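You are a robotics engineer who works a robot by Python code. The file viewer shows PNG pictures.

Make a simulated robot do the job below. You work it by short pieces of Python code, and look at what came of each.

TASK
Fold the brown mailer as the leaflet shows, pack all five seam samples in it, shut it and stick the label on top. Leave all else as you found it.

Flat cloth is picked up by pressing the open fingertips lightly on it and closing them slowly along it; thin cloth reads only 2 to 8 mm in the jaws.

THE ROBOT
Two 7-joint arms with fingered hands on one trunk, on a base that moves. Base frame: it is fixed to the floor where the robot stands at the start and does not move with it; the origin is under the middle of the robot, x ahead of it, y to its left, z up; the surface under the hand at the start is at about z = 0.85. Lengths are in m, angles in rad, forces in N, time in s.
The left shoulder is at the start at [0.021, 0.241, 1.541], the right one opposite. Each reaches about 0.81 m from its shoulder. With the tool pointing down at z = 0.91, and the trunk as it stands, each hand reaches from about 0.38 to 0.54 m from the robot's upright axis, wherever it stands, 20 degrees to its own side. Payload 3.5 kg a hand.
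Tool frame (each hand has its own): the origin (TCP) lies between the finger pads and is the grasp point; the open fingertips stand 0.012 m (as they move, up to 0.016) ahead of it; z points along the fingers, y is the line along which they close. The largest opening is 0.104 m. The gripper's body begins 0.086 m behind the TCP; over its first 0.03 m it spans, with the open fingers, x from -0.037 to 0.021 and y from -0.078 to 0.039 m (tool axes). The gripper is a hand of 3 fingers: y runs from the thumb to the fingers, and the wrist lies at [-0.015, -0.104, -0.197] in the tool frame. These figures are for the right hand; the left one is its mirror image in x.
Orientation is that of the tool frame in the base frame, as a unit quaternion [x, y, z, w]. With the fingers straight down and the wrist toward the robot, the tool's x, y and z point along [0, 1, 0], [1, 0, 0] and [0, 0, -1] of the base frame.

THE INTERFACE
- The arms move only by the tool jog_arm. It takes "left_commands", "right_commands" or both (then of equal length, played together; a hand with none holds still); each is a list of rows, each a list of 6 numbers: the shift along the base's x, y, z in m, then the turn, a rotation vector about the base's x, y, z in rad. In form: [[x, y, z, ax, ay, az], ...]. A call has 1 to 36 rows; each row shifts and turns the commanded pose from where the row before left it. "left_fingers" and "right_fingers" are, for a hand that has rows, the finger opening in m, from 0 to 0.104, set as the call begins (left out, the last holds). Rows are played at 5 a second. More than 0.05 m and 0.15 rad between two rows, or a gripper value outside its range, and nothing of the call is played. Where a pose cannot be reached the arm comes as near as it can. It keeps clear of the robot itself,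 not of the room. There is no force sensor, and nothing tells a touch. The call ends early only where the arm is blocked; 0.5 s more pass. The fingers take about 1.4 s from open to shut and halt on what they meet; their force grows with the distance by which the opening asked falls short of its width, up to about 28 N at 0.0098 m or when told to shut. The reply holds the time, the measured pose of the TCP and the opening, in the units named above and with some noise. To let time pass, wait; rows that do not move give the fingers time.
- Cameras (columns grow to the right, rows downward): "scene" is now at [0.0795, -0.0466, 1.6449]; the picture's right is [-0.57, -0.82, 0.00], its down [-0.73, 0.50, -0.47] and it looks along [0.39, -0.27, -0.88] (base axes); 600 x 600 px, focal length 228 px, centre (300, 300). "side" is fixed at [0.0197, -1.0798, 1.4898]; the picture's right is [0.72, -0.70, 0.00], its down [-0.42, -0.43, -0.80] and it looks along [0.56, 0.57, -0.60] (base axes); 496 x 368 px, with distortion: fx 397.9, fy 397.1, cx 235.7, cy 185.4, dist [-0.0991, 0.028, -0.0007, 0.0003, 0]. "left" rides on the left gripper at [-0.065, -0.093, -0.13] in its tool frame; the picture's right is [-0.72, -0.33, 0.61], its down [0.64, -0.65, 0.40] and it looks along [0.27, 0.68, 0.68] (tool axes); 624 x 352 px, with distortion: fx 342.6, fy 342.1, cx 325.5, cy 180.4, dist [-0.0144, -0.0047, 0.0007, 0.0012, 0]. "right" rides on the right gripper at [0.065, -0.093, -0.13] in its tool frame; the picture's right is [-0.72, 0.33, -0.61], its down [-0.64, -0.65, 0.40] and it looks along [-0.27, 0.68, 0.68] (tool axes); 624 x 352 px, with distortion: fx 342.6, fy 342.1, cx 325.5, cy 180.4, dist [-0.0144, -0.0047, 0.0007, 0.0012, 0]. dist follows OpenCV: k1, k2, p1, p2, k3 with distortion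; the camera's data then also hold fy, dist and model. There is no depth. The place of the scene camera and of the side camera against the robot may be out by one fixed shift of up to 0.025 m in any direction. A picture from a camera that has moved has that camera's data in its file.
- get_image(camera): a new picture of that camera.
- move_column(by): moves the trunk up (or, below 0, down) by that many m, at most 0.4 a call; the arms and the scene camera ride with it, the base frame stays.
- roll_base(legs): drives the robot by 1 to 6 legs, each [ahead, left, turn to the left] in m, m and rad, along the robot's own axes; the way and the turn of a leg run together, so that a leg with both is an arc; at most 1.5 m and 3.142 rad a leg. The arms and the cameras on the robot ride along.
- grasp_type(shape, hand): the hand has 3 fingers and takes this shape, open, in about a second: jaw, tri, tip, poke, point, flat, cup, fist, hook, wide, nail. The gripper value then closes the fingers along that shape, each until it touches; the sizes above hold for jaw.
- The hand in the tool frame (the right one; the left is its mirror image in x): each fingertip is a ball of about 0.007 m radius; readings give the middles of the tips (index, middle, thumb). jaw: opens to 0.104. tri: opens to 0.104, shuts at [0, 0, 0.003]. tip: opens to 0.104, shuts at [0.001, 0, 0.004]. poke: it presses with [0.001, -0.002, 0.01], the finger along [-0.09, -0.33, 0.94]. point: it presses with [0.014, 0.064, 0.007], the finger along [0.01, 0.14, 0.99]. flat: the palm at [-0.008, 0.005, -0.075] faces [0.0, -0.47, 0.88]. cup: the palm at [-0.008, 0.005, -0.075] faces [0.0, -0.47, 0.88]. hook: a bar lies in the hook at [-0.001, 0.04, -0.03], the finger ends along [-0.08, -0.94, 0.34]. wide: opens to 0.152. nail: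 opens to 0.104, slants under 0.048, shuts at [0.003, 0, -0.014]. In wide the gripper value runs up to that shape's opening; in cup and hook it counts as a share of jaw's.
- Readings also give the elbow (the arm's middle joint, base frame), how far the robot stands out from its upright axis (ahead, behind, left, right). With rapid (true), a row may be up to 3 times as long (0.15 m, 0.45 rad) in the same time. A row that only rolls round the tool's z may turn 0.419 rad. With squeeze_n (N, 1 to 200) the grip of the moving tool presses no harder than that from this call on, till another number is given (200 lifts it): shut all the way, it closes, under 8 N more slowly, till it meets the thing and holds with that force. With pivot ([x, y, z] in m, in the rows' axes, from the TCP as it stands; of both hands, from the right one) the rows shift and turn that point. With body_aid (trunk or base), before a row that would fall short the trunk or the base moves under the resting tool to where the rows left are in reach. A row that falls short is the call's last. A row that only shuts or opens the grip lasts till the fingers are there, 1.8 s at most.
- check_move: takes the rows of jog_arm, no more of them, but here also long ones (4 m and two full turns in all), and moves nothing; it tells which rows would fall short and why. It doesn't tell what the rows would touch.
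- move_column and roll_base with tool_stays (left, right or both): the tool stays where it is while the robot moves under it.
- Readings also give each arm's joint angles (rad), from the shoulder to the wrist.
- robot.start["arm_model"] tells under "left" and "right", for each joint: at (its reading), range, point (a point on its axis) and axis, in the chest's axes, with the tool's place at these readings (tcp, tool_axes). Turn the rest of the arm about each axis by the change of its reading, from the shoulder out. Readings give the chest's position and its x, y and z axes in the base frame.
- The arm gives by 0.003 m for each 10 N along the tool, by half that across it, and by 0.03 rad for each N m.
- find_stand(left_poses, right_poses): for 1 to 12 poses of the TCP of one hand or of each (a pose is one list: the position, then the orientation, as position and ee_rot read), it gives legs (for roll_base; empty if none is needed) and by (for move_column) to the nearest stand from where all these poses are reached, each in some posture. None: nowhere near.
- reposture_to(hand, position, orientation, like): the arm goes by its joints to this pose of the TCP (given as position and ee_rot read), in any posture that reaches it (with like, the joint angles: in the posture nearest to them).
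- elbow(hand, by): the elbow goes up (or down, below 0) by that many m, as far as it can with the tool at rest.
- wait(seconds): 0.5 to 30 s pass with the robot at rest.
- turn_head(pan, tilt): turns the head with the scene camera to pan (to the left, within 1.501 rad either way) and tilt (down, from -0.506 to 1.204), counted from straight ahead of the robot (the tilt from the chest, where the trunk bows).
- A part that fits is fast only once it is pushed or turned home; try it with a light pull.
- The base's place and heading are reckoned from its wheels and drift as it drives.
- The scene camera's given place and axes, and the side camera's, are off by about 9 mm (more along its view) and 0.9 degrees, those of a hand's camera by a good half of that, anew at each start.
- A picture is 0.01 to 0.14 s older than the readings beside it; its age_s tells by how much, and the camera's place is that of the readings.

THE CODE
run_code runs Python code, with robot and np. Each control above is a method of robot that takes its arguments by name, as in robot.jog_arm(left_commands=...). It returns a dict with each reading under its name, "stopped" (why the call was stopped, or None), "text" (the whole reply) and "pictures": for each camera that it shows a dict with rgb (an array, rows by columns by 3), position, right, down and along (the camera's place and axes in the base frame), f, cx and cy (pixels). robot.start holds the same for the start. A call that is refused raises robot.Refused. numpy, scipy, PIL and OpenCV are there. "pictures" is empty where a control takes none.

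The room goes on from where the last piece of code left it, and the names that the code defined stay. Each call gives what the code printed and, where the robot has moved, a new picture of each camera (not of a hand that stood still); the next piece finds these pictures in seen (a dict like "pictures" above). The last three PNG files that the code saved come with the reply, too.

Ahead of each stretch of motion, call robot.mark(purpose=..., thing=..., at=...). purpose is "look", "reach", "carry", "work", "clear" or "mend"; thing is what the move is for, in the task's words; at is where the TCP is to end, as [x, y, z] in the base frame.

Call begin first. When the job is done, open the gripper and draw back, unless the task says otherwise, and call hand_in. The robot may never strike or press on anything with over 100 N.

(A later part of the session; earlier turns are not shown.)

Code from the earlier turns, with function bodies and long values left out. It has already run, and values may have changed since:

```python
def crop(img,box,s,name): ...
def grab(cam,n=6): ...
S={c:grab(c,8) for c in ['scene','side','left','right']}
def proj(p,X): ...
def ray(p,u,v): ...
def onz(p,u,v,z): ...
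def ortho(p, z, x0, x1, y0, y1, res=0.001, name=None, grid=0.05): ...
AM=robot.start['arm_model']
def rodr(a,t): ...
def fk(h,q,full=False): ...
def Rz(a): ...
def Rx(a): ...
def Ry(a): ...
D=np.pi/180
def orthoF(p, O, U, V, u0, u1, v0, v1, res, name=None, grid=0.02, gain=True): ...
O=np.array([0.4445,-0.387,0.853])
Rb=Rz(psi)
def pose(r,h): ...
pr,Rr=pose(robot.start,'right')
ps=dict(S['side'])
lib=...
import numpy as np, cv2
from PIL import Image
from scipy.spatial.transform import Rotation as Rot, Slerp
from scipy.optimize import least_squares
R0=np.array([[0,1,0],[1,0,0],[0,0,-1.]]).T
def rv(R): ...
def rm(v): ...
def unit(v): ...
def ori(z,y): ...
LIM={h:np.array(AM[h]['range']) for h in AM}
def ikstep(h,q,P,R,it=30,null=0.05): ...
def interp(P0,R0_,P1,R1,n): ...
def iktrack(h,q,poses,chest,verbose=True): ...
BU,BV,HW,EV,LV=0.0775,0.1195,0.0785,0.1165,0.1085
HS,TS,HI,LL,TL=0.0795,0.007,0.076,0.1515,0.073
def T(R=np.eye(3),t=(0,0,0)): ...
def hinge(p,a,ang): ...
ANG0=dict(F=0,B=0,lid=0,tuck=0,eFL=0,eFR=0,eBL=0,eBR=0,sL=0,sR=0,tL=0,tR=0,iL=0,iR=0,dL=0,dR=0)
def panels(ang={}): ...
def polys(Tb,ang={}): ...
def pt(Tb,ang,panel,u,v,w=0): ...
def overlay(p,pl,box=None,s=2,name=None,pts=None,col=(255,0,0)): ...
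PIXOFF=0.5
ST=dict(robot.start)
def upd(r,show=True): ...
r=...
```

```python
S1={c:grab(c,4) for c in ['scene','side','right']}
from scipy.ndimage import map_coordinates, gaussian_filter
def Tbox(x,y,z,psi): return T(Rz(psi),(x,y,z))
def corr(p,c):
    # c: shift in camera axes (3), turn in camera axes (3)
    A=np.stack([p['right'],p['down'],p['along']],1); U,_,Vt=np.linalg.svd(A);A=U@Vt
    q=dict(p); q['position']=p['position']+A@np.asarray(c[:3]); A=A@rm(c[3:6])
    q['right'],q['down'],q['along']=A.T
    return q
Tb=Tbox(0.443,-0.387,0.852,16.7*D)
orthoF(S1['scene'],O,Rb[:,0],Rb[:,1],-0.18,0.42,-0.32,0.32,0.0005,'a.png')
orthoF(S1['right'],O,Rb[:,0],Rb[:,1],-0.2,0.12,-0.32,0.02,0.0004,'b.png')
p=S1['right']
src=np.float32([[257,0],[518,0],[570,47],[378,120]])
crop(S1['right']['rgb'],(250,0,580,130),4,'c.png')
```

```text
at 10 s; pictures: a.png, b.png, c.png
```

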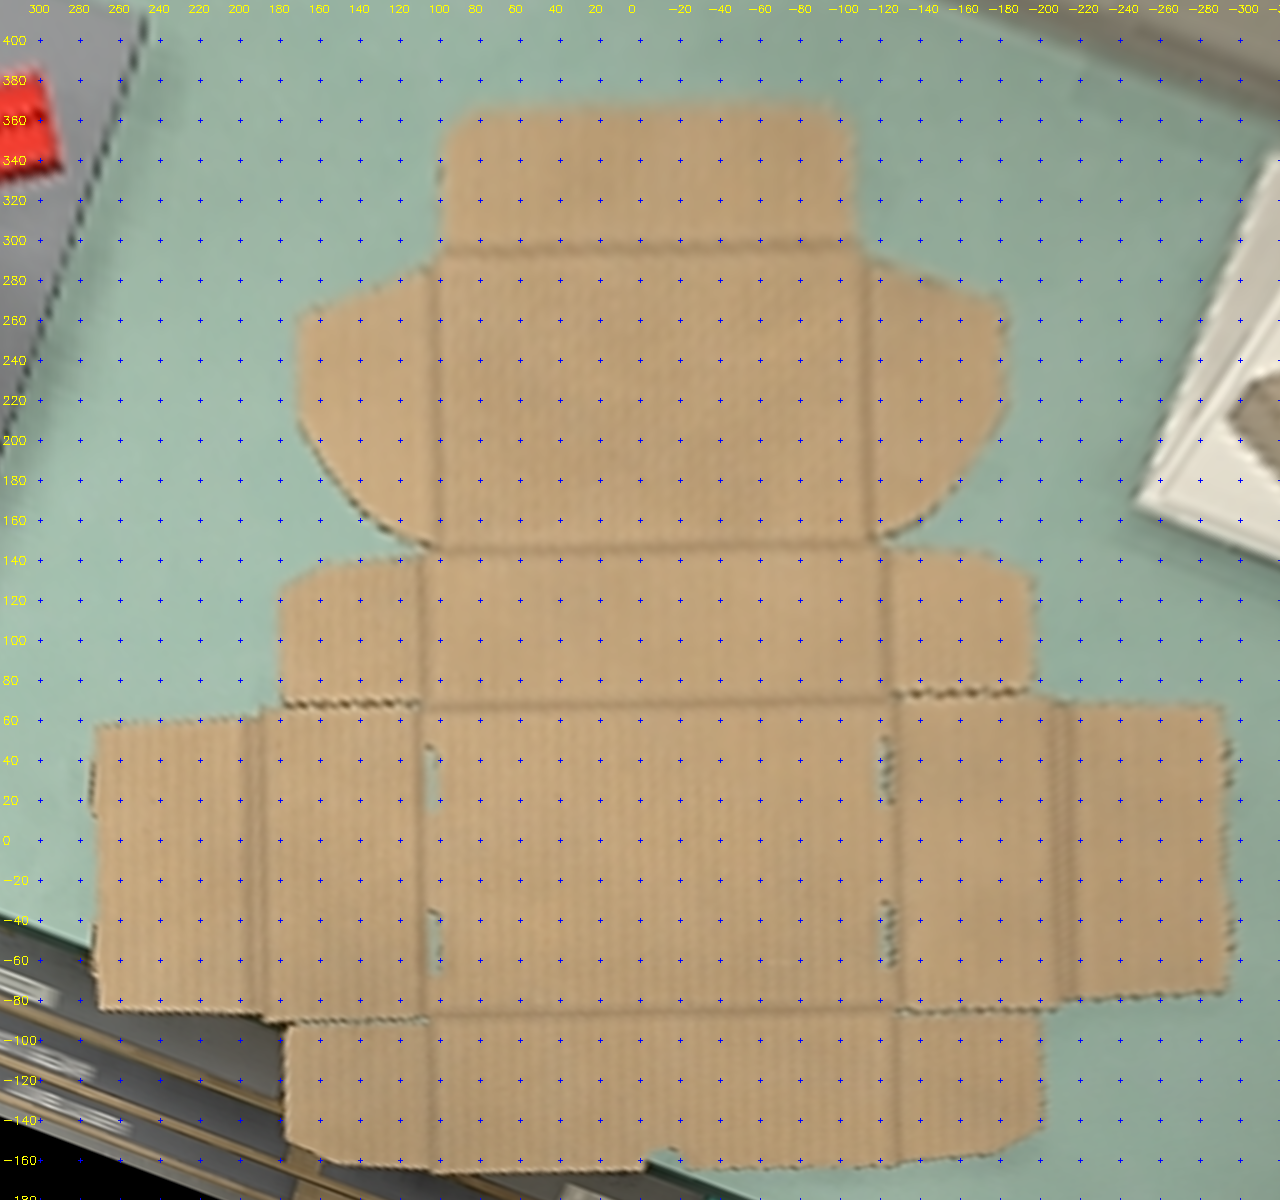

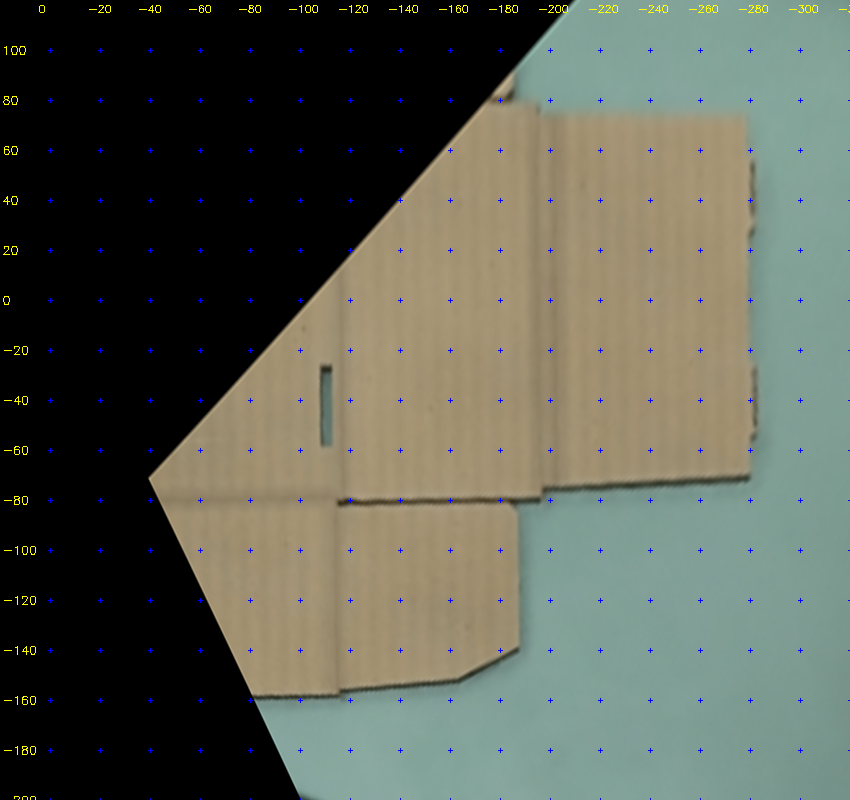

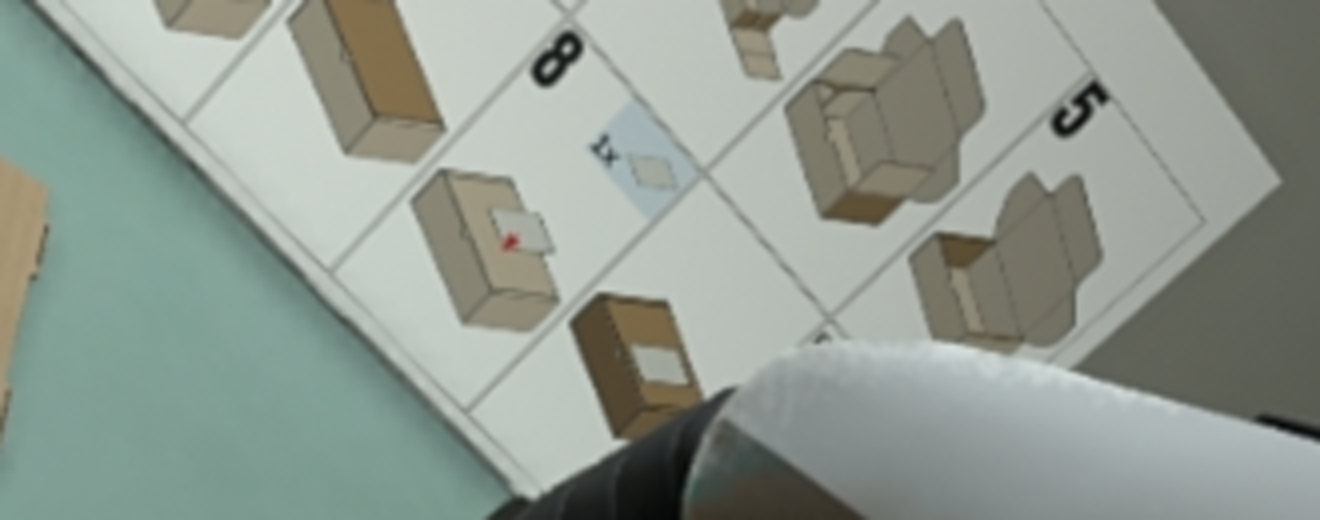

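```python
def picks(p,v1,u1,res,L):
    out=[]
    for (c,r_),(u,v) in L:
        X=O+(u1-r_*res)*Rb[:,0]+(v1-c*res)*Rb[:,1]
        out.append((proj(p,X),np.array([u,v,0])/1000))
    return out
OBS=[]
OBS.append(('right',0,S['right'],picks(S['right'],0.3,0.42,0.0005,[((363,692),(77.5,116.5)),((366,1001),(-77.5,116.5)),((833,997),(-77.5,-116.5)),((380,535),(156,108.5)),((815,529),(156,-108.5)),((366,1158),(-156,116.5)),((600,1158),(-156,0)),((371,765),(40.5,113.2)),((371,929),(-40.5,113.2)),((825,925),(-40.5,-113.2)),((198,692),(77.5,199)),((199,1002),(-77.5,199)),((803,225),(307.5,-103)),((952,283),(279,-177.5))])))
OBS.append(('left',0,S['left'],picks(S['left'],0.32,0.42,0.0005,[((396,703),(77.5,116.5)),((413,551),(156,108.5)),((420,260),(307.5,103)),((403,774),(40.5,113.2)),((237,702),(77.5,199)),((237,1006),(-77.5,199)),((77,715),(71,282)),((77,991),(-71,282)),((277,322),(279,177.5)),((277,427),(225,177.5)),((255,590),(137.5,188.5))])))
OBS.append(('side',1,S['side'],picks(S['side'],0.32,0.42,0.0005,[((405,668),(77.5,116.5)),((865,662),(77.5,-116.5)),((405,978),(-77.5,116.5)),((865,972),(-77.5,-116.5)),((420,509),(156,108.5)),((852,504),(156,-108.5)),((430,210),(307.5,103)),((843,203),(307.5,-103)),((405,1136),(-156,116.5)),((866,1133),(-156,-116.5)),((1199,668),(71,-282)),((1199,960),(-71,-282)),((74,682),(71,282)),((1014,1095),(-137.5,-188.5))])))
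OBS.append(('scene',1,S1['scene'],picks(S1['scene'],0.32,0.42,0.0005,[((425,708),(77.5,116.5)),((889,700),(77.5,-116.5)),((430,1017),(-77.5,116.5)),((895,1009),(-77.5,-116.5)),((438,549),(156,108.5)),((870,543),(156,-108.5)),((443,252),(307.5,103)),((857,244),(307.5,-103)),((432,1172),(-156,116.5)),((898,1165),(-156,-116.5)),((96,726),(71,282)),((99,1009),(-71,282)),((1224,707),(71,-282)),((1228,990),(-71,-282))])))
OBS.append(('right',1,S1['right'],picks(S1['right'],0.02,0.12,0.0004,[((326,406),(-40.5,-113.2)),((338,497),(-77.5,-116.5)),((339,692),(-156,-116.5)),((749,476),(-71,-282)),((747,116),(71,-282)),((540,497),(-77.5,-199)),((519,647),(-137.5,-188.5)),((458,677),(-150.5,-164.5))])))
print(S['side']['position'],S1['side']['position'],S1['side']['along'],S1['scene']['position'])
TIPOBS=[]
for h,px in (('right',[(340.1,166.8),(359.6,185.4)]),('left',[(312.6,173.6),(294.0,190.0)])):
    P_,R_=pose(robot.start,h)
    for k in range(2):
        X=P_+R_@np.array(robot.start[h+'_fingertips'][k]); TIPOBS.append((h,S[h],X,np.array(px[k]))); print(h,proj(S[h],X),px[k])
CAMS=['left','right','scene','side']
def BA(OBS,zprior=(0.852,0.01),extra=None):
    def unpack(x):
        return {c:x[8+6*i:14+6*i] for i,c in enumerate(CAMS)},[Tbox(x[0],x[1],x[6],x[2]),Tbox(x[3],x[4],x[6],x[5])],x[7]
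    def res(x):
        C,Ts,sc=unpack(x);r=[]
        for cam,st,p,L in OBS:
            q=corr(p,C[cam])
            for uv,X in L: r+=list((proj(q,(Ts[st]@np.r_[X*sc,1])[:3])-uv)/0.7)
        for h,p,X,uv in TIPOBS: r+=list((proj(corr(p,C[h]),X)-uv)/1.5)
        for c in CAMS:
            s=(0.004,0.007) if c in('left','right') else (0.015,0.012)
            r+=list(C[c][:3]/s[0])+list(C[c][3:]/s[1])
        r+=[(x[0]-x[3])/0.004,(x[1]-x[4])/0.004,(x[2]-x[5])/0.006,(x[6]-zprior[0])/zprior[1],(sc-1)/0.02]
        if extra: r+=extra(C,Ts)
        return np.array(r)
    x0=np.r_[0.443,-0.387,16.7*D,0.443,-0.387,16.7*D,0.852,1,np.zeros(24)]
    s=least_squares(res,x0,x_scale=0.01); cov=np.linalg.inv(s.jac.T@s.jac)
    print('cost',2*s.cost,len(s.fun),'\nbox',s.x[:8].round(4),s.x[[2,5]]/D,'\nsd',np.sqrt(np.diag(cov))[:8].round(4))
    C,Ts,sc=unpack(s.x)
    for c in CAMS: print(c,C[c].round(4))
    return C,Ts,sc
CAL,Ts,sc=BA(OBS); Tb=Ts[1]
def cam(p,c): return corr(p,CAL[c])
overlay(cam(S1['scene'],'scene'),polys(Tb),(200,350,440,590),5,'a.png')
overlay(cam(S['left'],'left'),polys(Ts[0]),(350,0,624,260),4,'b.png')
ortho(cam(S1['scene'],'scene'),0.85,0.2,0.9,-0.75,0.35,0.001,'c.png')
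```

```text
[ 0.0197 -1.0798  1.4898] [ 0.0197 -1.0798  1.4898] [ 0.558   0.5708 -0.6024] [ 0.1299 -0.3083  1.6252]
right [344.92783337 172.56135857] (340.1, 166.8)
right [364.53451416 190.38411339] (359.6, 185.4)
left [308.79172874 165.95086102] (312.6, 173.6)
left [290.60628085 183.1124894 ] (294.0, 190.0)
cost 53.31971900828915 159 
box [ 0.4427 -0.3919  0.2901  0.4434 -0.3917  0.2962  0.8521  0.9969] [16.61894378 16.96916727] 
sd [0.003  0.0012 0.0035 0.0032 0.0014 0.004  0.0033 0.0066]
left [-0.0007 -0.0031 -0.0067  0.0066 -0.0049 -0.0022]
right [ 0.0032  0.0026  0.0045 -0.0025 -0.0004  0.0047]
scene [-0.0048  0.0002  0.0037  0.0026  0.0033  0.0103]
side [ 0.0078  0.0133 -0.0023  0.0036 -0.0089  0.0024]
at 10 s; pictures: a.png, b.png, c.png
```

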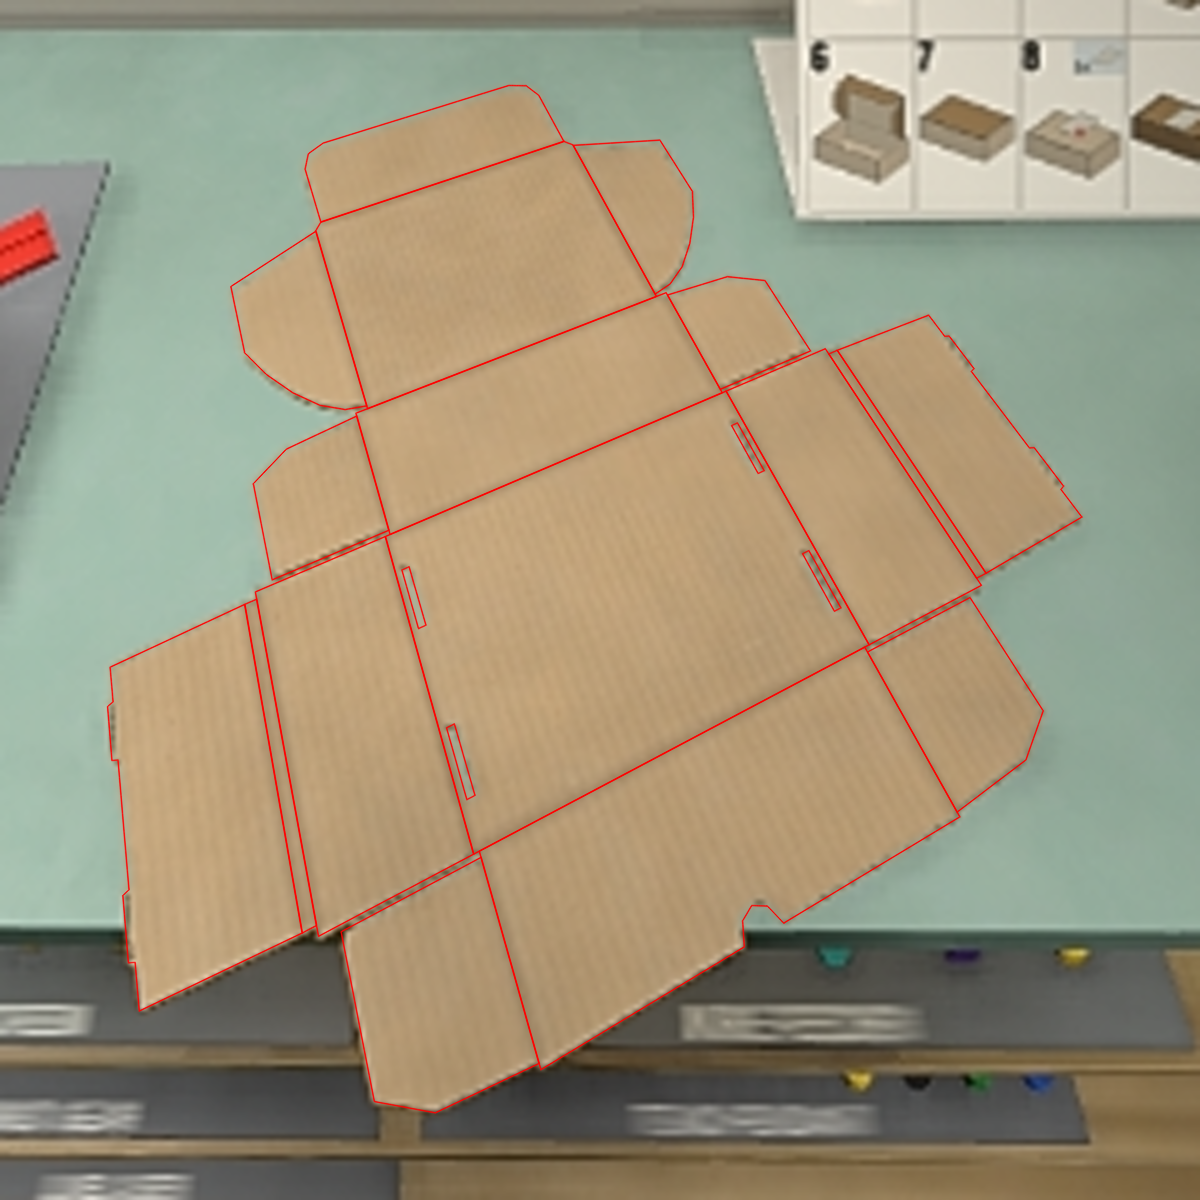

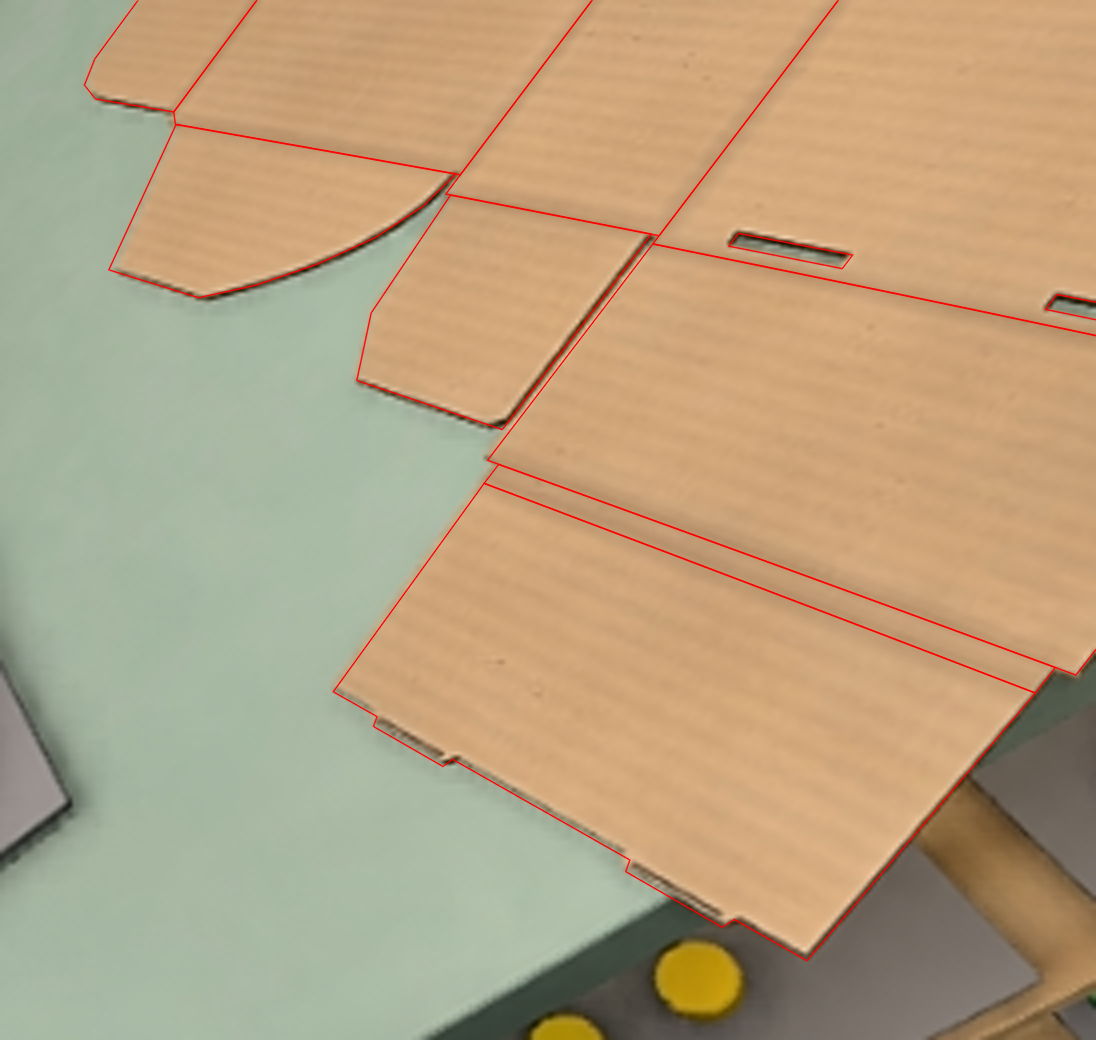

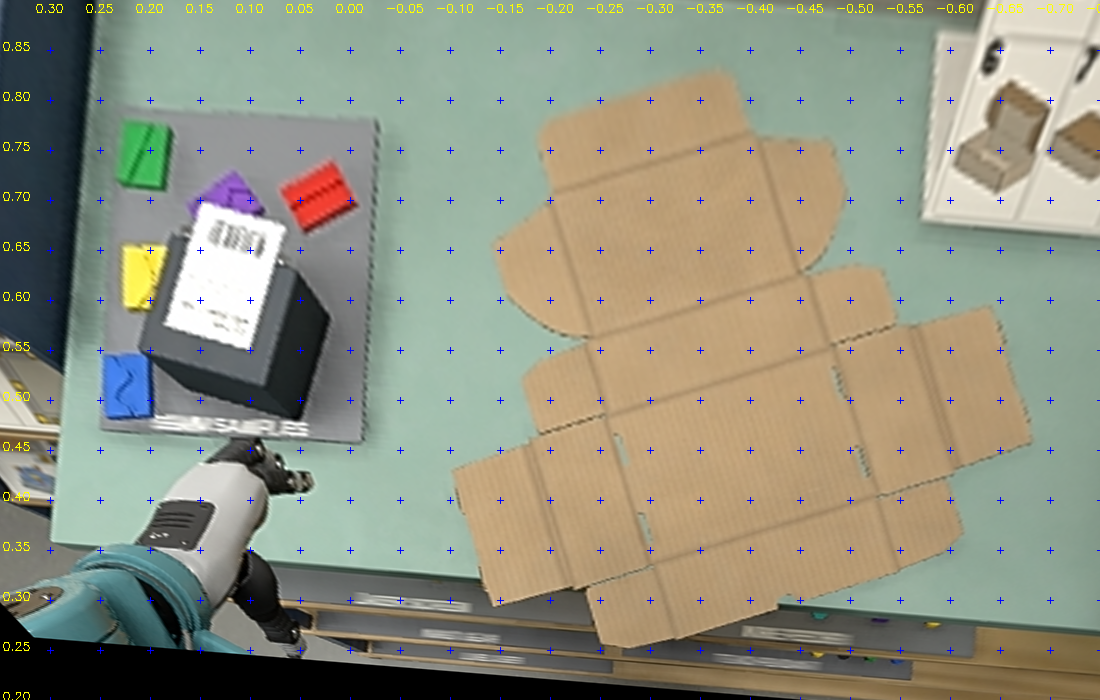

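```python
lib2=r'''
def chest():
    return np.array(ST['chest position']),np.array(ST['chest axes']).T
def meas(h): return pose(ST,h)
CMD={}
def sync(*hs):
    for h in hs or ('left','right'): CMD[h]=meas(h)
def resample(start,wps,n=None,vl=0.04,va=0.14,smooth=0):
    pts=[start]+[(np.array(p,float),np.array(R)) for p,R in wps]
    L=[max(np.linalg.norm(b[0]-a[0])/vl,np.linalg.norm(rv(b[1]@a[1].T))/va,1e-6) for a,b in zip(pts,pts[1:])]
    cum=np.r_[0,np.cumsum(L)]
    if n is None: n=max(1,int(np.ceil(cum[-1]-1e-3)))
    out=[]
    for i in range(1,n+1):
        s=cum[-1]*i/n; k=min(len(L)-1,np.searchsorted(cum,s-1e-9)-1); f=(s-cum[k])/L[k]
        a,b=pts[k],pts[k+1]
        out.append((a[0]+f*(b[0]-a[0]),rm(f*rv(b[1]@a[1].T))@a[1]))
    return out
def bez(start,wps,n=None,vl=0.04,va=0.14):
    # Bezier through control poses, evenly resampled
    c=[start]+[(np.array(p,float),np.array(R)) for p,R in wps]; out=[]
    for t in np.linspace(0,1,41)[1:]:
        q=c
        while len(q)>1: q=[(a[0]+t*(b[0]-a[0]),rm(t*rv(b[1]@a[1].T))@a[1]) for a,b in zip(q,q[1:])]
        out.append(q[0])
    return resample(start,out,n,vl,va)
def torows(start,path):
    rows=[];a=start
    for b in path:
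        rows.append([float(x) for x in np.r_[b[0]-a[0],rv(b[1]@a[1].T)]]);a=b
    return rows
def padp(L,R):
    n=max(len(L or []),len(R or []))
    f=lambda P: None if not P else list(P)+[P[-1]]*(n-len(P))
    return f(L),f(R),n
def check(L=None,R=None):
    L,R,n=padp(L,R);kw={}
    st=max(1,int(np.ceil(n/36)))
    idx=list(range(n-1,-1,-st))[::-1]
    if L: kw['left_commands']=torows(CMD['left'],[L[i] for i in idx])
    if R: kw['right_commands']=torows(CMD['right'],[R[i] for i in idx])
    t=robot.check_move(**kw)['text']; print('check(%d rows/%d):'%(n,st),' | '.join(l for l in t.split('\n') if 'fingertips' not in l)); return 'short' not in t
STD={'clock','left_position','left_ee_rot','left_width','left_shape','left_fingertips','left_joint angles','left_elbow','right_position','right_ee_rot','right_width','right_shape','right_fingertips','right_joint angles','right_elbow','trunk travel left (down, up)','robot x, y, heading','stands out','chest position','chest axes','head pan, tilt','text','pictures','stopped'}
def rep(r,hs=('left','right')):
    for h in hs:
        P,R_=meas(h); c=CMD[h]
        print(' %s P'%h[0],P.round(4),'err mm',((P-c[0])*1000).round(1),'rot',rv(R_@c[1].T).round(3),'w %.4f'%ST[h+'_width'],'q',np.round(ST[h+'_joint angles'],2),'\n    tips',ST[h+'_fingertips'])
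    ex={k:v for k,v in r.items() if k not in STD}
    print(' t',ST['clock'],'chest z',ST['chest position'][2],'stopped',r['stopped'],ex if ex else '')
    return not r['stopped'] and not any('reach' in k or 'short' in k or 'block' in k for k in ex)
PICS={}
def go(L=None,R=None,lf=None,rf=None,**kw):
    L,R,n=padp(L,R);ok=True
    for i in range(0,n,36):
        a=dict(kw)
        if L:
            a['left_commands']=torows(CMD['left'],L[i:i+36])
            if lf is not None: a['left_fingers']=lf
        if R:
            a['right_commands']=torows(CMD['right'],R[i:i+36])
            if rf is not None: a['right_fingers']=rf
        r=upd(robot.jog_arm(**a),False); PICS.update(r['pictures'])
        if L: CMD['left']=L[i:i+36][-1]
        if R: CMD['right']=R[i:i+36][-1]
        ok=rep(r,[h for h,x in(('left',L),('right',R)) if x])
        if not ok: print('!!! NOT OK',r['text'][-600:]); break
    return ok
def mark(purpose,thing,at): robot.mark(purpose=purpose,thing=thing,at=[round(float(x),4) for x in at])
def W(Tb_,p): return (Tb_@np.r_[p,1])[:3]
def WP(Tb_,p,R): return (W(Tb_,p),Tb_[:3,:3]@R)
def inb(Tb_,P): return Tb_[:3,:3].T@(np.asarray(P)-Tb_[:3,3])
# hand spheres (right hand; mirrored in x for left), jaw at opening w
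def caps(h,w):
    f=w/0.104; mix=lambda a,b: np.array(a)*(1-f)+np.array(b)*f
    C=[]
    for x0,x1 in((0.013,0.006),(-0.013,-0.011)):
        mcp=np.array([x0,0.028,-0.08]);pip=np.r_[(x0*.6+x1*.4),mix((0.038,-0.034),(0.061,-0.043))];dip=np.r_[x1,mix((0.019,-0.010),(0.064,-0.014))];tip=np.r_[x1,mix((0.007,0.004),(0.059,0.0035))]
        C+=[(mcp,pip,0.011,0.009),(pip,dip,0.009,0.008),(dip,tip,0.008,0.007)]
    b=np.array([0.004,-0.038,-0.09]);mp=np.r_[0.002,mix((-0.036,-0.055),(-0.046,-0.057))];ip=np.r_[0,mix((-0.022,-0.02),(-0.054,-0.025))];tip=np.r_[0,mix((-0.008,0.003),(-0.06,0.002))]
    C+=[(b,mp,0.019,0.013),(mp,ip,0.012,0.009),(ip,tip,0.009,0.007)]
    for x in(0.009,-0.013): C.append((np.array([x,-0.045,-0.118]),np.array([x,0.024,-0.083]),0.02,0.014))
    wr=np.array([-0.015,-0.104,-0.197]);fl=wr+0.07*np.array([0,0.602,0.799])
    C+=[(fl,fl+0.008*np.array([0,0.602,0.799]),0.036,0.036),(wr,fl,0.055,0.036),(np.array([0.07,-0.099,-0.137]),fl,0.022,0.012)]
    out=[]
    for a,b,r0,r1 in C:
        n=max(2,int(np.linalg.norm(b-a)/(0.6*min(r0,r1)))+1)
        for t in np.linspace(0,1,n): out.append(np.r_[a+(b-a)*t,r0+(r1-r0)*t])
    out=np.array(out)
    if h=='left': out[:,0]*=-1
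    return out
def tips(h,w):
    f=w/0.104;s=-1 if h=='left' else 1
    return np.array([[s*0.006,0.007+0.052*f,0.004],[-s*0.011,0.007+0.052*f,0.004],[0,-0.008-0.052*f,0.003]])
def hsph(h,pz,w):
    c=caps(h,w); return np.c_[c[:,:3]@pz[1].T+pz[0],c[:,3]]
def poly_dist(X,poly):
    o=poly[0];n=unit(sum(np.cross(poly[i]-o,poly[i+1]-o) for i in range(1,len(poly)-1)));e1=unit(poly[1]-o);e2=np.cross(n,e1)
    p2=np.c_[(poly-o)@e1,(poly-o)@e2];x2=np.c_[(X-o)@e1,(X-o)@e2];hh=(X-o)@n
    d=np.full(len(X),1e9);ins=np.zeros(len(X),bool)
    for a,b in zip(p2,np.roll(p2,-1,0)):
        t=np.clip((x2-a)@(b-a)/((b-a)@(b-a)),0,1);d=np.minimum(d,np.linalg.norm(x2-a-t[:,None]*(b-a),axis=1))
        ins^=((a[1]>x2[:,1])!=(b[1]>x2[:,1]))&(x2[:,0]<(b[0]-a[0])*(x2[:,1]-a[1])/(b[1]-a[1]+1e-12)+a[0])
    return np.hypot(np.where(ins,0,d),hh)
ZT=0.850
def tabled(Sp):
    a=((0.333+0.081*Sp[:,1])-Sp[:,0])*0.997; b=Sp[:,2]-ZT
    return np.where((a<0)&(b<0),np.maximum(a,b),np.hypot(np.maximum(a,0),np.maximum(b,0)))-Sp[:,3]
def clear(h,pz,w,Tb_,ang,thr=0.012,other=None):
    Sp=hsph(h,pz,w);c=caps(h,w);out={}
    for k,pl in polys(Tb_,ang).items():
        if k.startswith('slot'): continue
        d=poly_dist(Sp[:,:3],pl)-Sp[:,3];i=d.argmin()
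        if d[i]<thr: out[k]='%d(y%d,z%d)'%(d[i]*1000,c[i,1]*1000,c[i,2]*1000)
    d=tabled(Sp);i=d.argmin()
    if d[i]<thr: out['table']='%d(y%d,z%d)'%(d[i]*1000,c[i,1]*1000,c[i,2]*1000)
    if other is not None:
        d=(np.linalg.norm(Sp[:,None,:3]-other[None,:,:3],axis=2)-Sp[:,None,3]-other[None,:,3]).min()
        if d<0.04: out['hand']='%d'%(d*1000)
    return out
def shot(c,n=1): return cam(grab(c,n),c)
'''
open('lib2.py','w').write(lib2); exec(lib2)
mark('reach','brown mailer',[0.277,-0.047,0.935])
r=upd(robot.move_column(by=-0.13)); sync()
```

```text
clock: 11.7
left_position: [0.2788, -0.0466, 0.9365]
left_ee_rot: [0.705, 0.71, -0.001, 0.002]
left_width: 0.1034
left_shape: jaw
left_fingertips: [[-0.0062, 0.0579, 0.0029], [0.0105, 0.0588, 0.0039], [0.0, -0.0592, 0.0023]]
left_joint angles: [-0.389, 1.066, -0.45, 2.498, -0.037, -1.196, 1.199]
left_elbow: [0.024, 0.1987, 1.1796]
right_position: [0.2499, -0.7305, 0.905]
right_ee_rot: [0.731, 0.682, 0.0, 0.001]
right_width: 0.1039
right_shape: jaw
right_fingertips: [[0.0064, 0.0576, 0.0027], [-0.0115, 0.0589, 0.0038], [0.0003, -0.0587, 0.002]]
right_joint angles: [-0.723, 0.768, 0.325, 2.129, 0.628, -0.787, 0.246]
right_elbow: [-0.1278, -0.7453, 1.1662]
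trunk travel left (down, up): [-0.43, 0.324]
robot x, y, heading: [-0.0068, -0.2991, -0.073]
stands out: [0.362, 0.24, 0.572, 0.527]
chest position: [0.0106, -0.2999, 1.3363]
chest axes: [[0.9964, -0.07, -0.0472], [0.07, 0.9975, 0.0], [0.0471, -0.0033, 0.9989]]
head pan, tilt: [-0.002, 0.552]
at 12 s; pictures: scene, right, left, side
```

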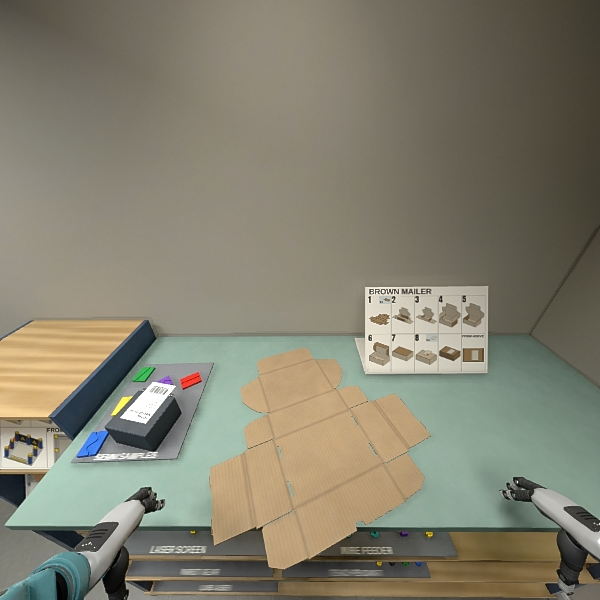

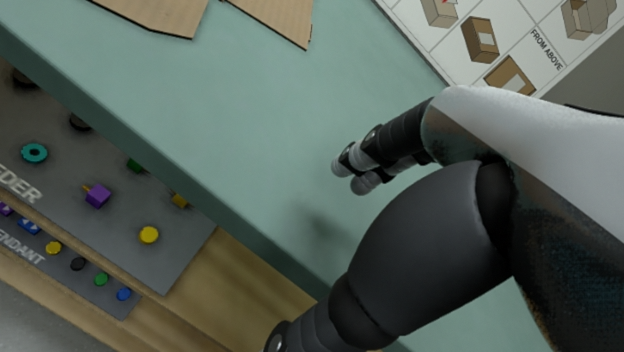

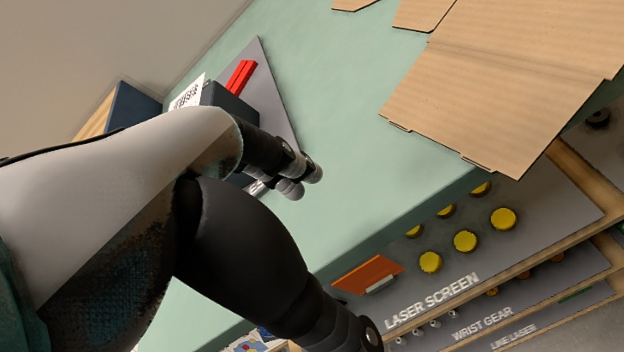

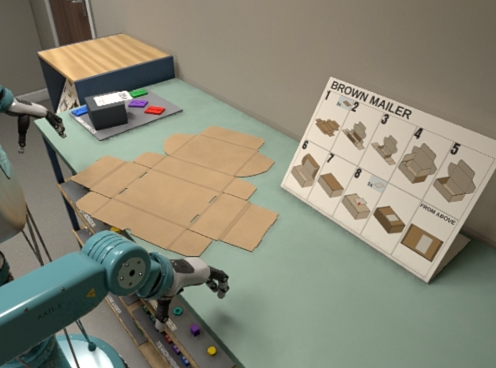

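```python
S2=dict(seen)
overlay(cam(S2['left'],'left'),polys(Tb),(320,0,624,200),4,'a.png')
overlay(cam(S2['right'],'right'),polys(Tb),(40,0,340,100),4,'b.png')
overlay(cam(S2['scene'],'scene'),polys(Tb),(200,335,440,575),5,'c.png')
def Lfront(Tb_,th,w,pitch,r=0.064,v=0.092,yaw=-45,off=0.009):
    # thumb tip on outer face of the front wall
    R=Ry(pitch*D)@ori(Rz(yaw*D)@[1,0,0],[0,0,1])
    tip=pt(np.eye(4),{'F':th},'F',-BU-r,v,-off)
    return WP(Tb_,tip-R@tips('left',w)[2],R)
Rhold=WP(Tb,[-0.005,-0.07,0.012],Rz(45*D)@R0)
ch=chest()
print(iktrack('right',ST['right_joint angles'],[Rhold],ch)[0])
ths=[0,20,40,60,80,100,120]
PL=[Lfront(Tb,t,0.03,15+t*75/110) for t in ths]
iktrack('left',ST['left_joint angles'],PL,ch)
for t,pz in zip(ths,PL): print(t,pz[0].round(3),clear('left',pz,0.03,Tb,{'F':t},other=hsph('right',Rhold,0.05)),clear('right',Rhold,0.05,Tb,{'F':t}))
```

```text
r [ 0.56  0.42 -0.71  1.32  1.08 -1.02 -0.79] err 0.000 0.00 elb [ 0.19 -0.35 -0.23] wr [ 0.44 -0.23 -0.25]
[ 0.56435019  0.42272322 -0.71148283  1.32343227  1.07942103 -1.02121292
 -0.79239745]
l [-0.14 -0.22 -0.37  0.64 -0.09  1.48 -0.04] err 0.000 0.00 elb [ 0.01  0.17 -0.29] wr [ 0.11  0.06 -0.53]
l [-0.37 -0.12 -0.48  1.18  0.07  1.01  0.  ] err 0.000 0.00 elb [-0.06  0.19 -0.29] wr [ 0.1   0.06 -0.48]
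l [-0.49 -0.1  -0.48  1.52  0.19  0.62  0.01] err 0.000 0.00 elb [-0.1   0.2  -0.28] wr [ 0.11  0.07 -0.42]
l [-0.55 -0.16 -0.41  1.76  0.32  0.23 -0.03] err 0.000 0.00 elb [-0.11  0.18 -0.27] wr [ 0.13  0.07 -0.36]
l [-0.55 -0.31 -0.29  1.91  0.25 -0.18  0.08] err 0.000 0.00 elb [-0.11  0.14 -0.26] wr [ 0.16  0.09 -0.32]
l [-0.4  -0.23 -0.3   1.97 -0.06 -0.55  0.62] err 0.000 0.00 elb [-0.07  0.16 -0.28] wr [ 0.2   0.11 -0.29]
l [-0.21 -0.1  -0.32  1.93  0.02 -0.85  0.88] err 0.000 0.00 elb [-0.01  0.2  -0.3 ] wr [ 0.25  0.12 -0.27]
0 [ 0.284 -0.342  0.866] {'F': '1(y-23,z2)', 'eFL': '6(y-31,z-21)'} {'base': '1(y32,z3)', 'table': '3(y32,z3)'}
20 [ 0.29  -0.34   0.887] {'F': '1(y-23,z2)', 'eFL': '8(y-31,z-21)'} {'base': '1(y32,z3)', 'table': '3(y32,z3)'}
40 [ 0.303 -0.336  0.905] {'F': '1(y-23,z2)', 'eFL': '9(y-31,z-21)'} {'base': '1(y32,z3)', 'table': '3(y32,z3)'}
60 [ 0.321 -0.331  0.918] {'F': '2(y-23,z2)', 'eFL': '11(y-29,z-17)'} {'base': '1(y32,z3)', 'table': '3(y32,z3)'}
80 [ 0.343 -0.324  0.924] {'F': '2(y-23,z2)'} {'base': '1(y32,z3)', 'table': '3(y32,z3)'}
100 [ 0.366 -0.317  0.922] {'F': '2(y-23,z2)'} {'base': '1(y32,z3)', 'table': '3(y32,z3)'}
120 [ 0.387 -0.31   0.911] {'F': '2(y-23,z2)'} {'base': '1(y32,z3)', 'F': '-10(y-40,z-55)', 'eFR': '6(y-40,z-55)', 'table': '3(y32,z3)'}
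at 12 s; pictures: a.png, b.png, c.png
```

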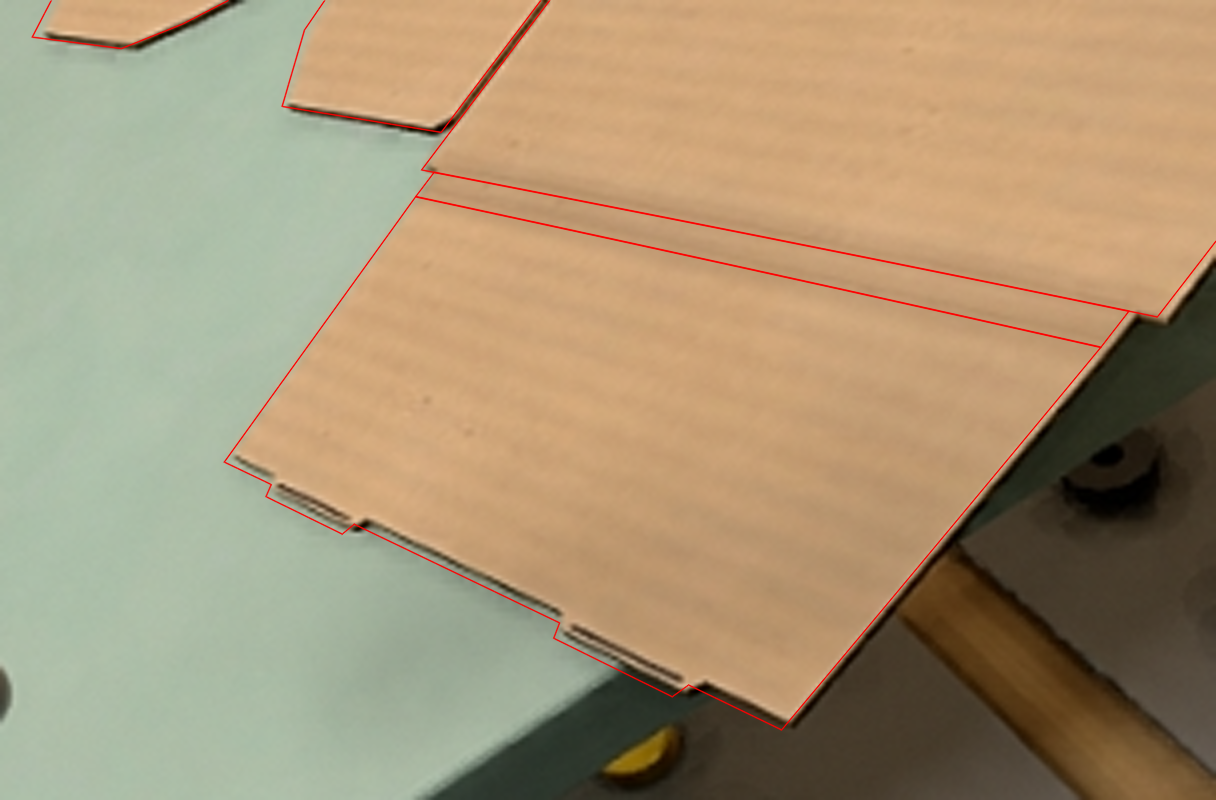

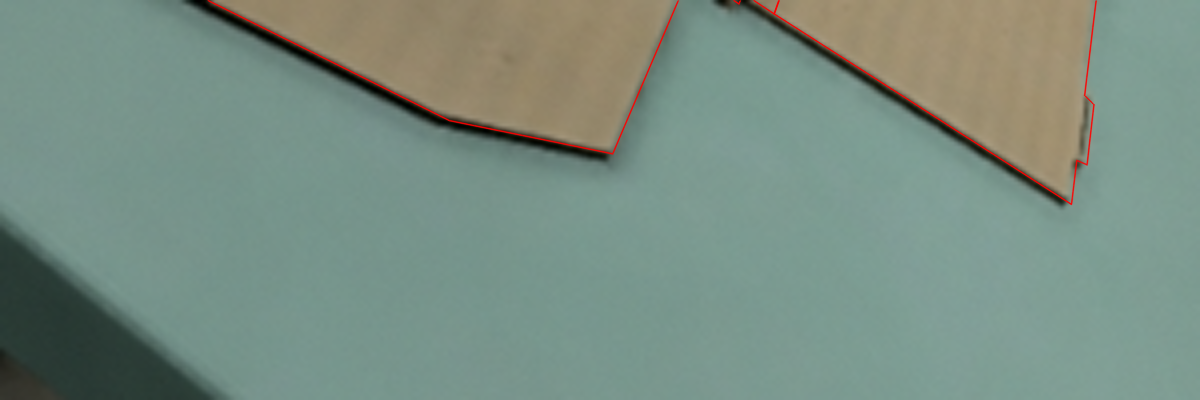

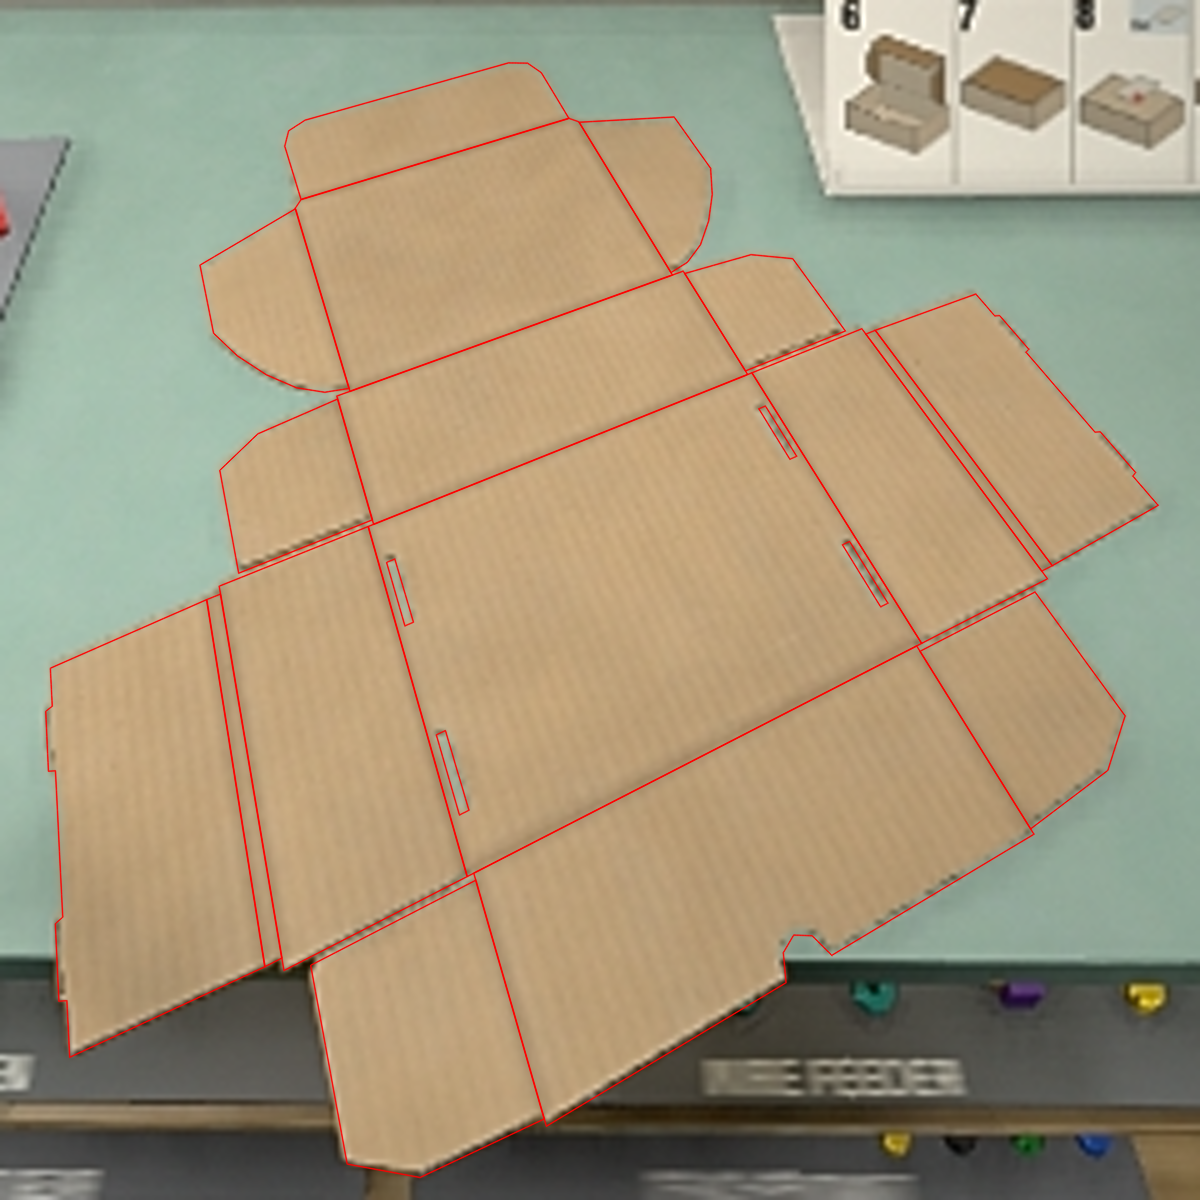

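```python
Rhold=WP(Tb,[0.008,-0.06,0.012],Rz(55*D)@R0); wR=0.04
def LF(th,off=0.009,r=0.064): 
    return Lfront(Tb,th,0.03,15+th*75/110,yaw=-60+25*min(th,110)/110,off=off,r=r)
st=LF(0,off=0.017); pre=LF(0,off=0.017,r=0.064+0.04)
pathL=bez(CMD['left'],[(CMD['left'][0]+[-0.05,-0.08,0.01],rm(0.5*rv(pre[1]@CMD['left'][1].T))@CMD['left'][1]),(pre[0]+[-0.02,0.08,0.02],pre[1]),pre])
up=lambda pz,dz: (pz[0]+np.array([0,0,dz]),pz[1])
pathR=bez(CMD['right'],[(CMD['right'][0]+[0.12,0.1,0.04],rm(0.5*rv(Rhold[1]@CMD['right'][1].T))@CMD['right'][1]),up(Rhold,0.06),up(Rhold,0.012)],n=len(pathL))
print(len(pathL))
for pz in pathL+[st]: print(pz[0].round(3),clear('left',pz,0.04,Tb,{},thr=0.025))
arc=[LF(t) for t in range(0,121,10)]
check(L=pathL+[st]+arc,R=pathR+[Rhold])
iktrack('left',ST['left_joint angles'],[pre]+arc[::3],chest());
for t in (0,40,80,110,120): print(t,clear('left',LF(t),0.03,Tb,{'F':t},other=hsph('right',Rhold,wR)),clear('right',Rhold,wR,Tb,{'F':t}))
```

```text
12
[ 0.27  -0.062  0.937] {}
[ 0.263 -0.079  0.937] {}
[ 0.256 -0.097  0.935] {}
[ 0.25  -0.116  0.931] {}
[ 0.245 -0.137  0.927] {}
[ 0.241 -0.16   0.921] {}
[ 0.238 -0.184  0.913] {}
[ 0.236 -0.212  0.904] {}
[ 0.235 -0.242  0.894] {}
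[ 0.236 -0.278  0.881] {'eFL': '17(y-28,z2)'}
[ 0.239 -0.316  0.869] {'F': '22(y-28,z2)', 'eFL': '21(y-28,z2)'}
[ 0.246 -0.353  0.858] {'F': '21(y27,z3)'}
[ 0.285 -0.341  0.858] {'F': '14(y-28,z2)', 'eFL': '15(y1,z-94)', 'table': '18(y-28,z2)'}
check(26 rows/1): left hand would fall short: row 11, 12 (row 11: the arm would meet the robot's body; short by 0.032 m and 0.087 rad; another posture of the arm reaches the last pose; with body_aid the robot looks for a place from which the rows are in reach)
l [-0.06 -0.19 -0.35  0.44 -0.28  1.63  0.14] err 0.000 0.00 elb [ 0.03  0.17 -0.3 ] wr [ 0.1   0.09 -0.55]
l [-0.06 -0.14 -0.39  0.58 -0.22  1.51  0.2 ] err 0.000 0.00 elb [ 0.03  0.19 -0.3 ] wr [ 0.14  0.11 -0.54]
l [-0.41 -0.09 -0.43  1.32 -0.06  0.85  0.28] err 0.000 0.00 elb [-0.07  0.2  -0.29] wr [ 0.11  0.09 -0.46]
l [-0.55 -0.17 -0.39  1.75  0.11  0.23  0.19] err 0.000 0.00 elb [-0.11  0.18 -0.27] wr [ 0.13  0.08 -0.37]
l [-0.51 -0.36 -0.3   1.97 -0.17 -0.42  0.45] err 0.000 0.00 elb [-0.09  0.13 -0.26] wr [ 0.18  0.08 -0.29]
l [-0.15 -0.13 -0.38  1.95 -0.16 -1.04  0.91] err 0.000 0.00 elb [ 0.    0.19 -0.3 ] wr [ 0.26  0.1  -0.25]
0 {'F': '1(y-23,z2)', 'eFL': '5(y-31,z-21)'} {'base': '1(y27,z3)', 'table': '3(y27,z3)'}
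40 {'F': '1(y-23,z2)', 'eFL': '8(y-31,z-21)'} {'base': '1(y27,z3)', 'table': '3(y27,z3)'}
80 {'F': '2(y-23,z2)'} {'base': '1(y27,z3)', 'table': '3(y27,z3)'}
110 {'F': '2(y-23,z2)'} {'base': '1(y27,z3)', 'table': '3(y27,z3)'}
120 {'F': '2(y-23,z2)'} {'base': '1(y27,z3)', 'F': '8(y-39,z-64)', 'table': '3(y27,z3)'}
at 12 s; pictures: scene, side
```

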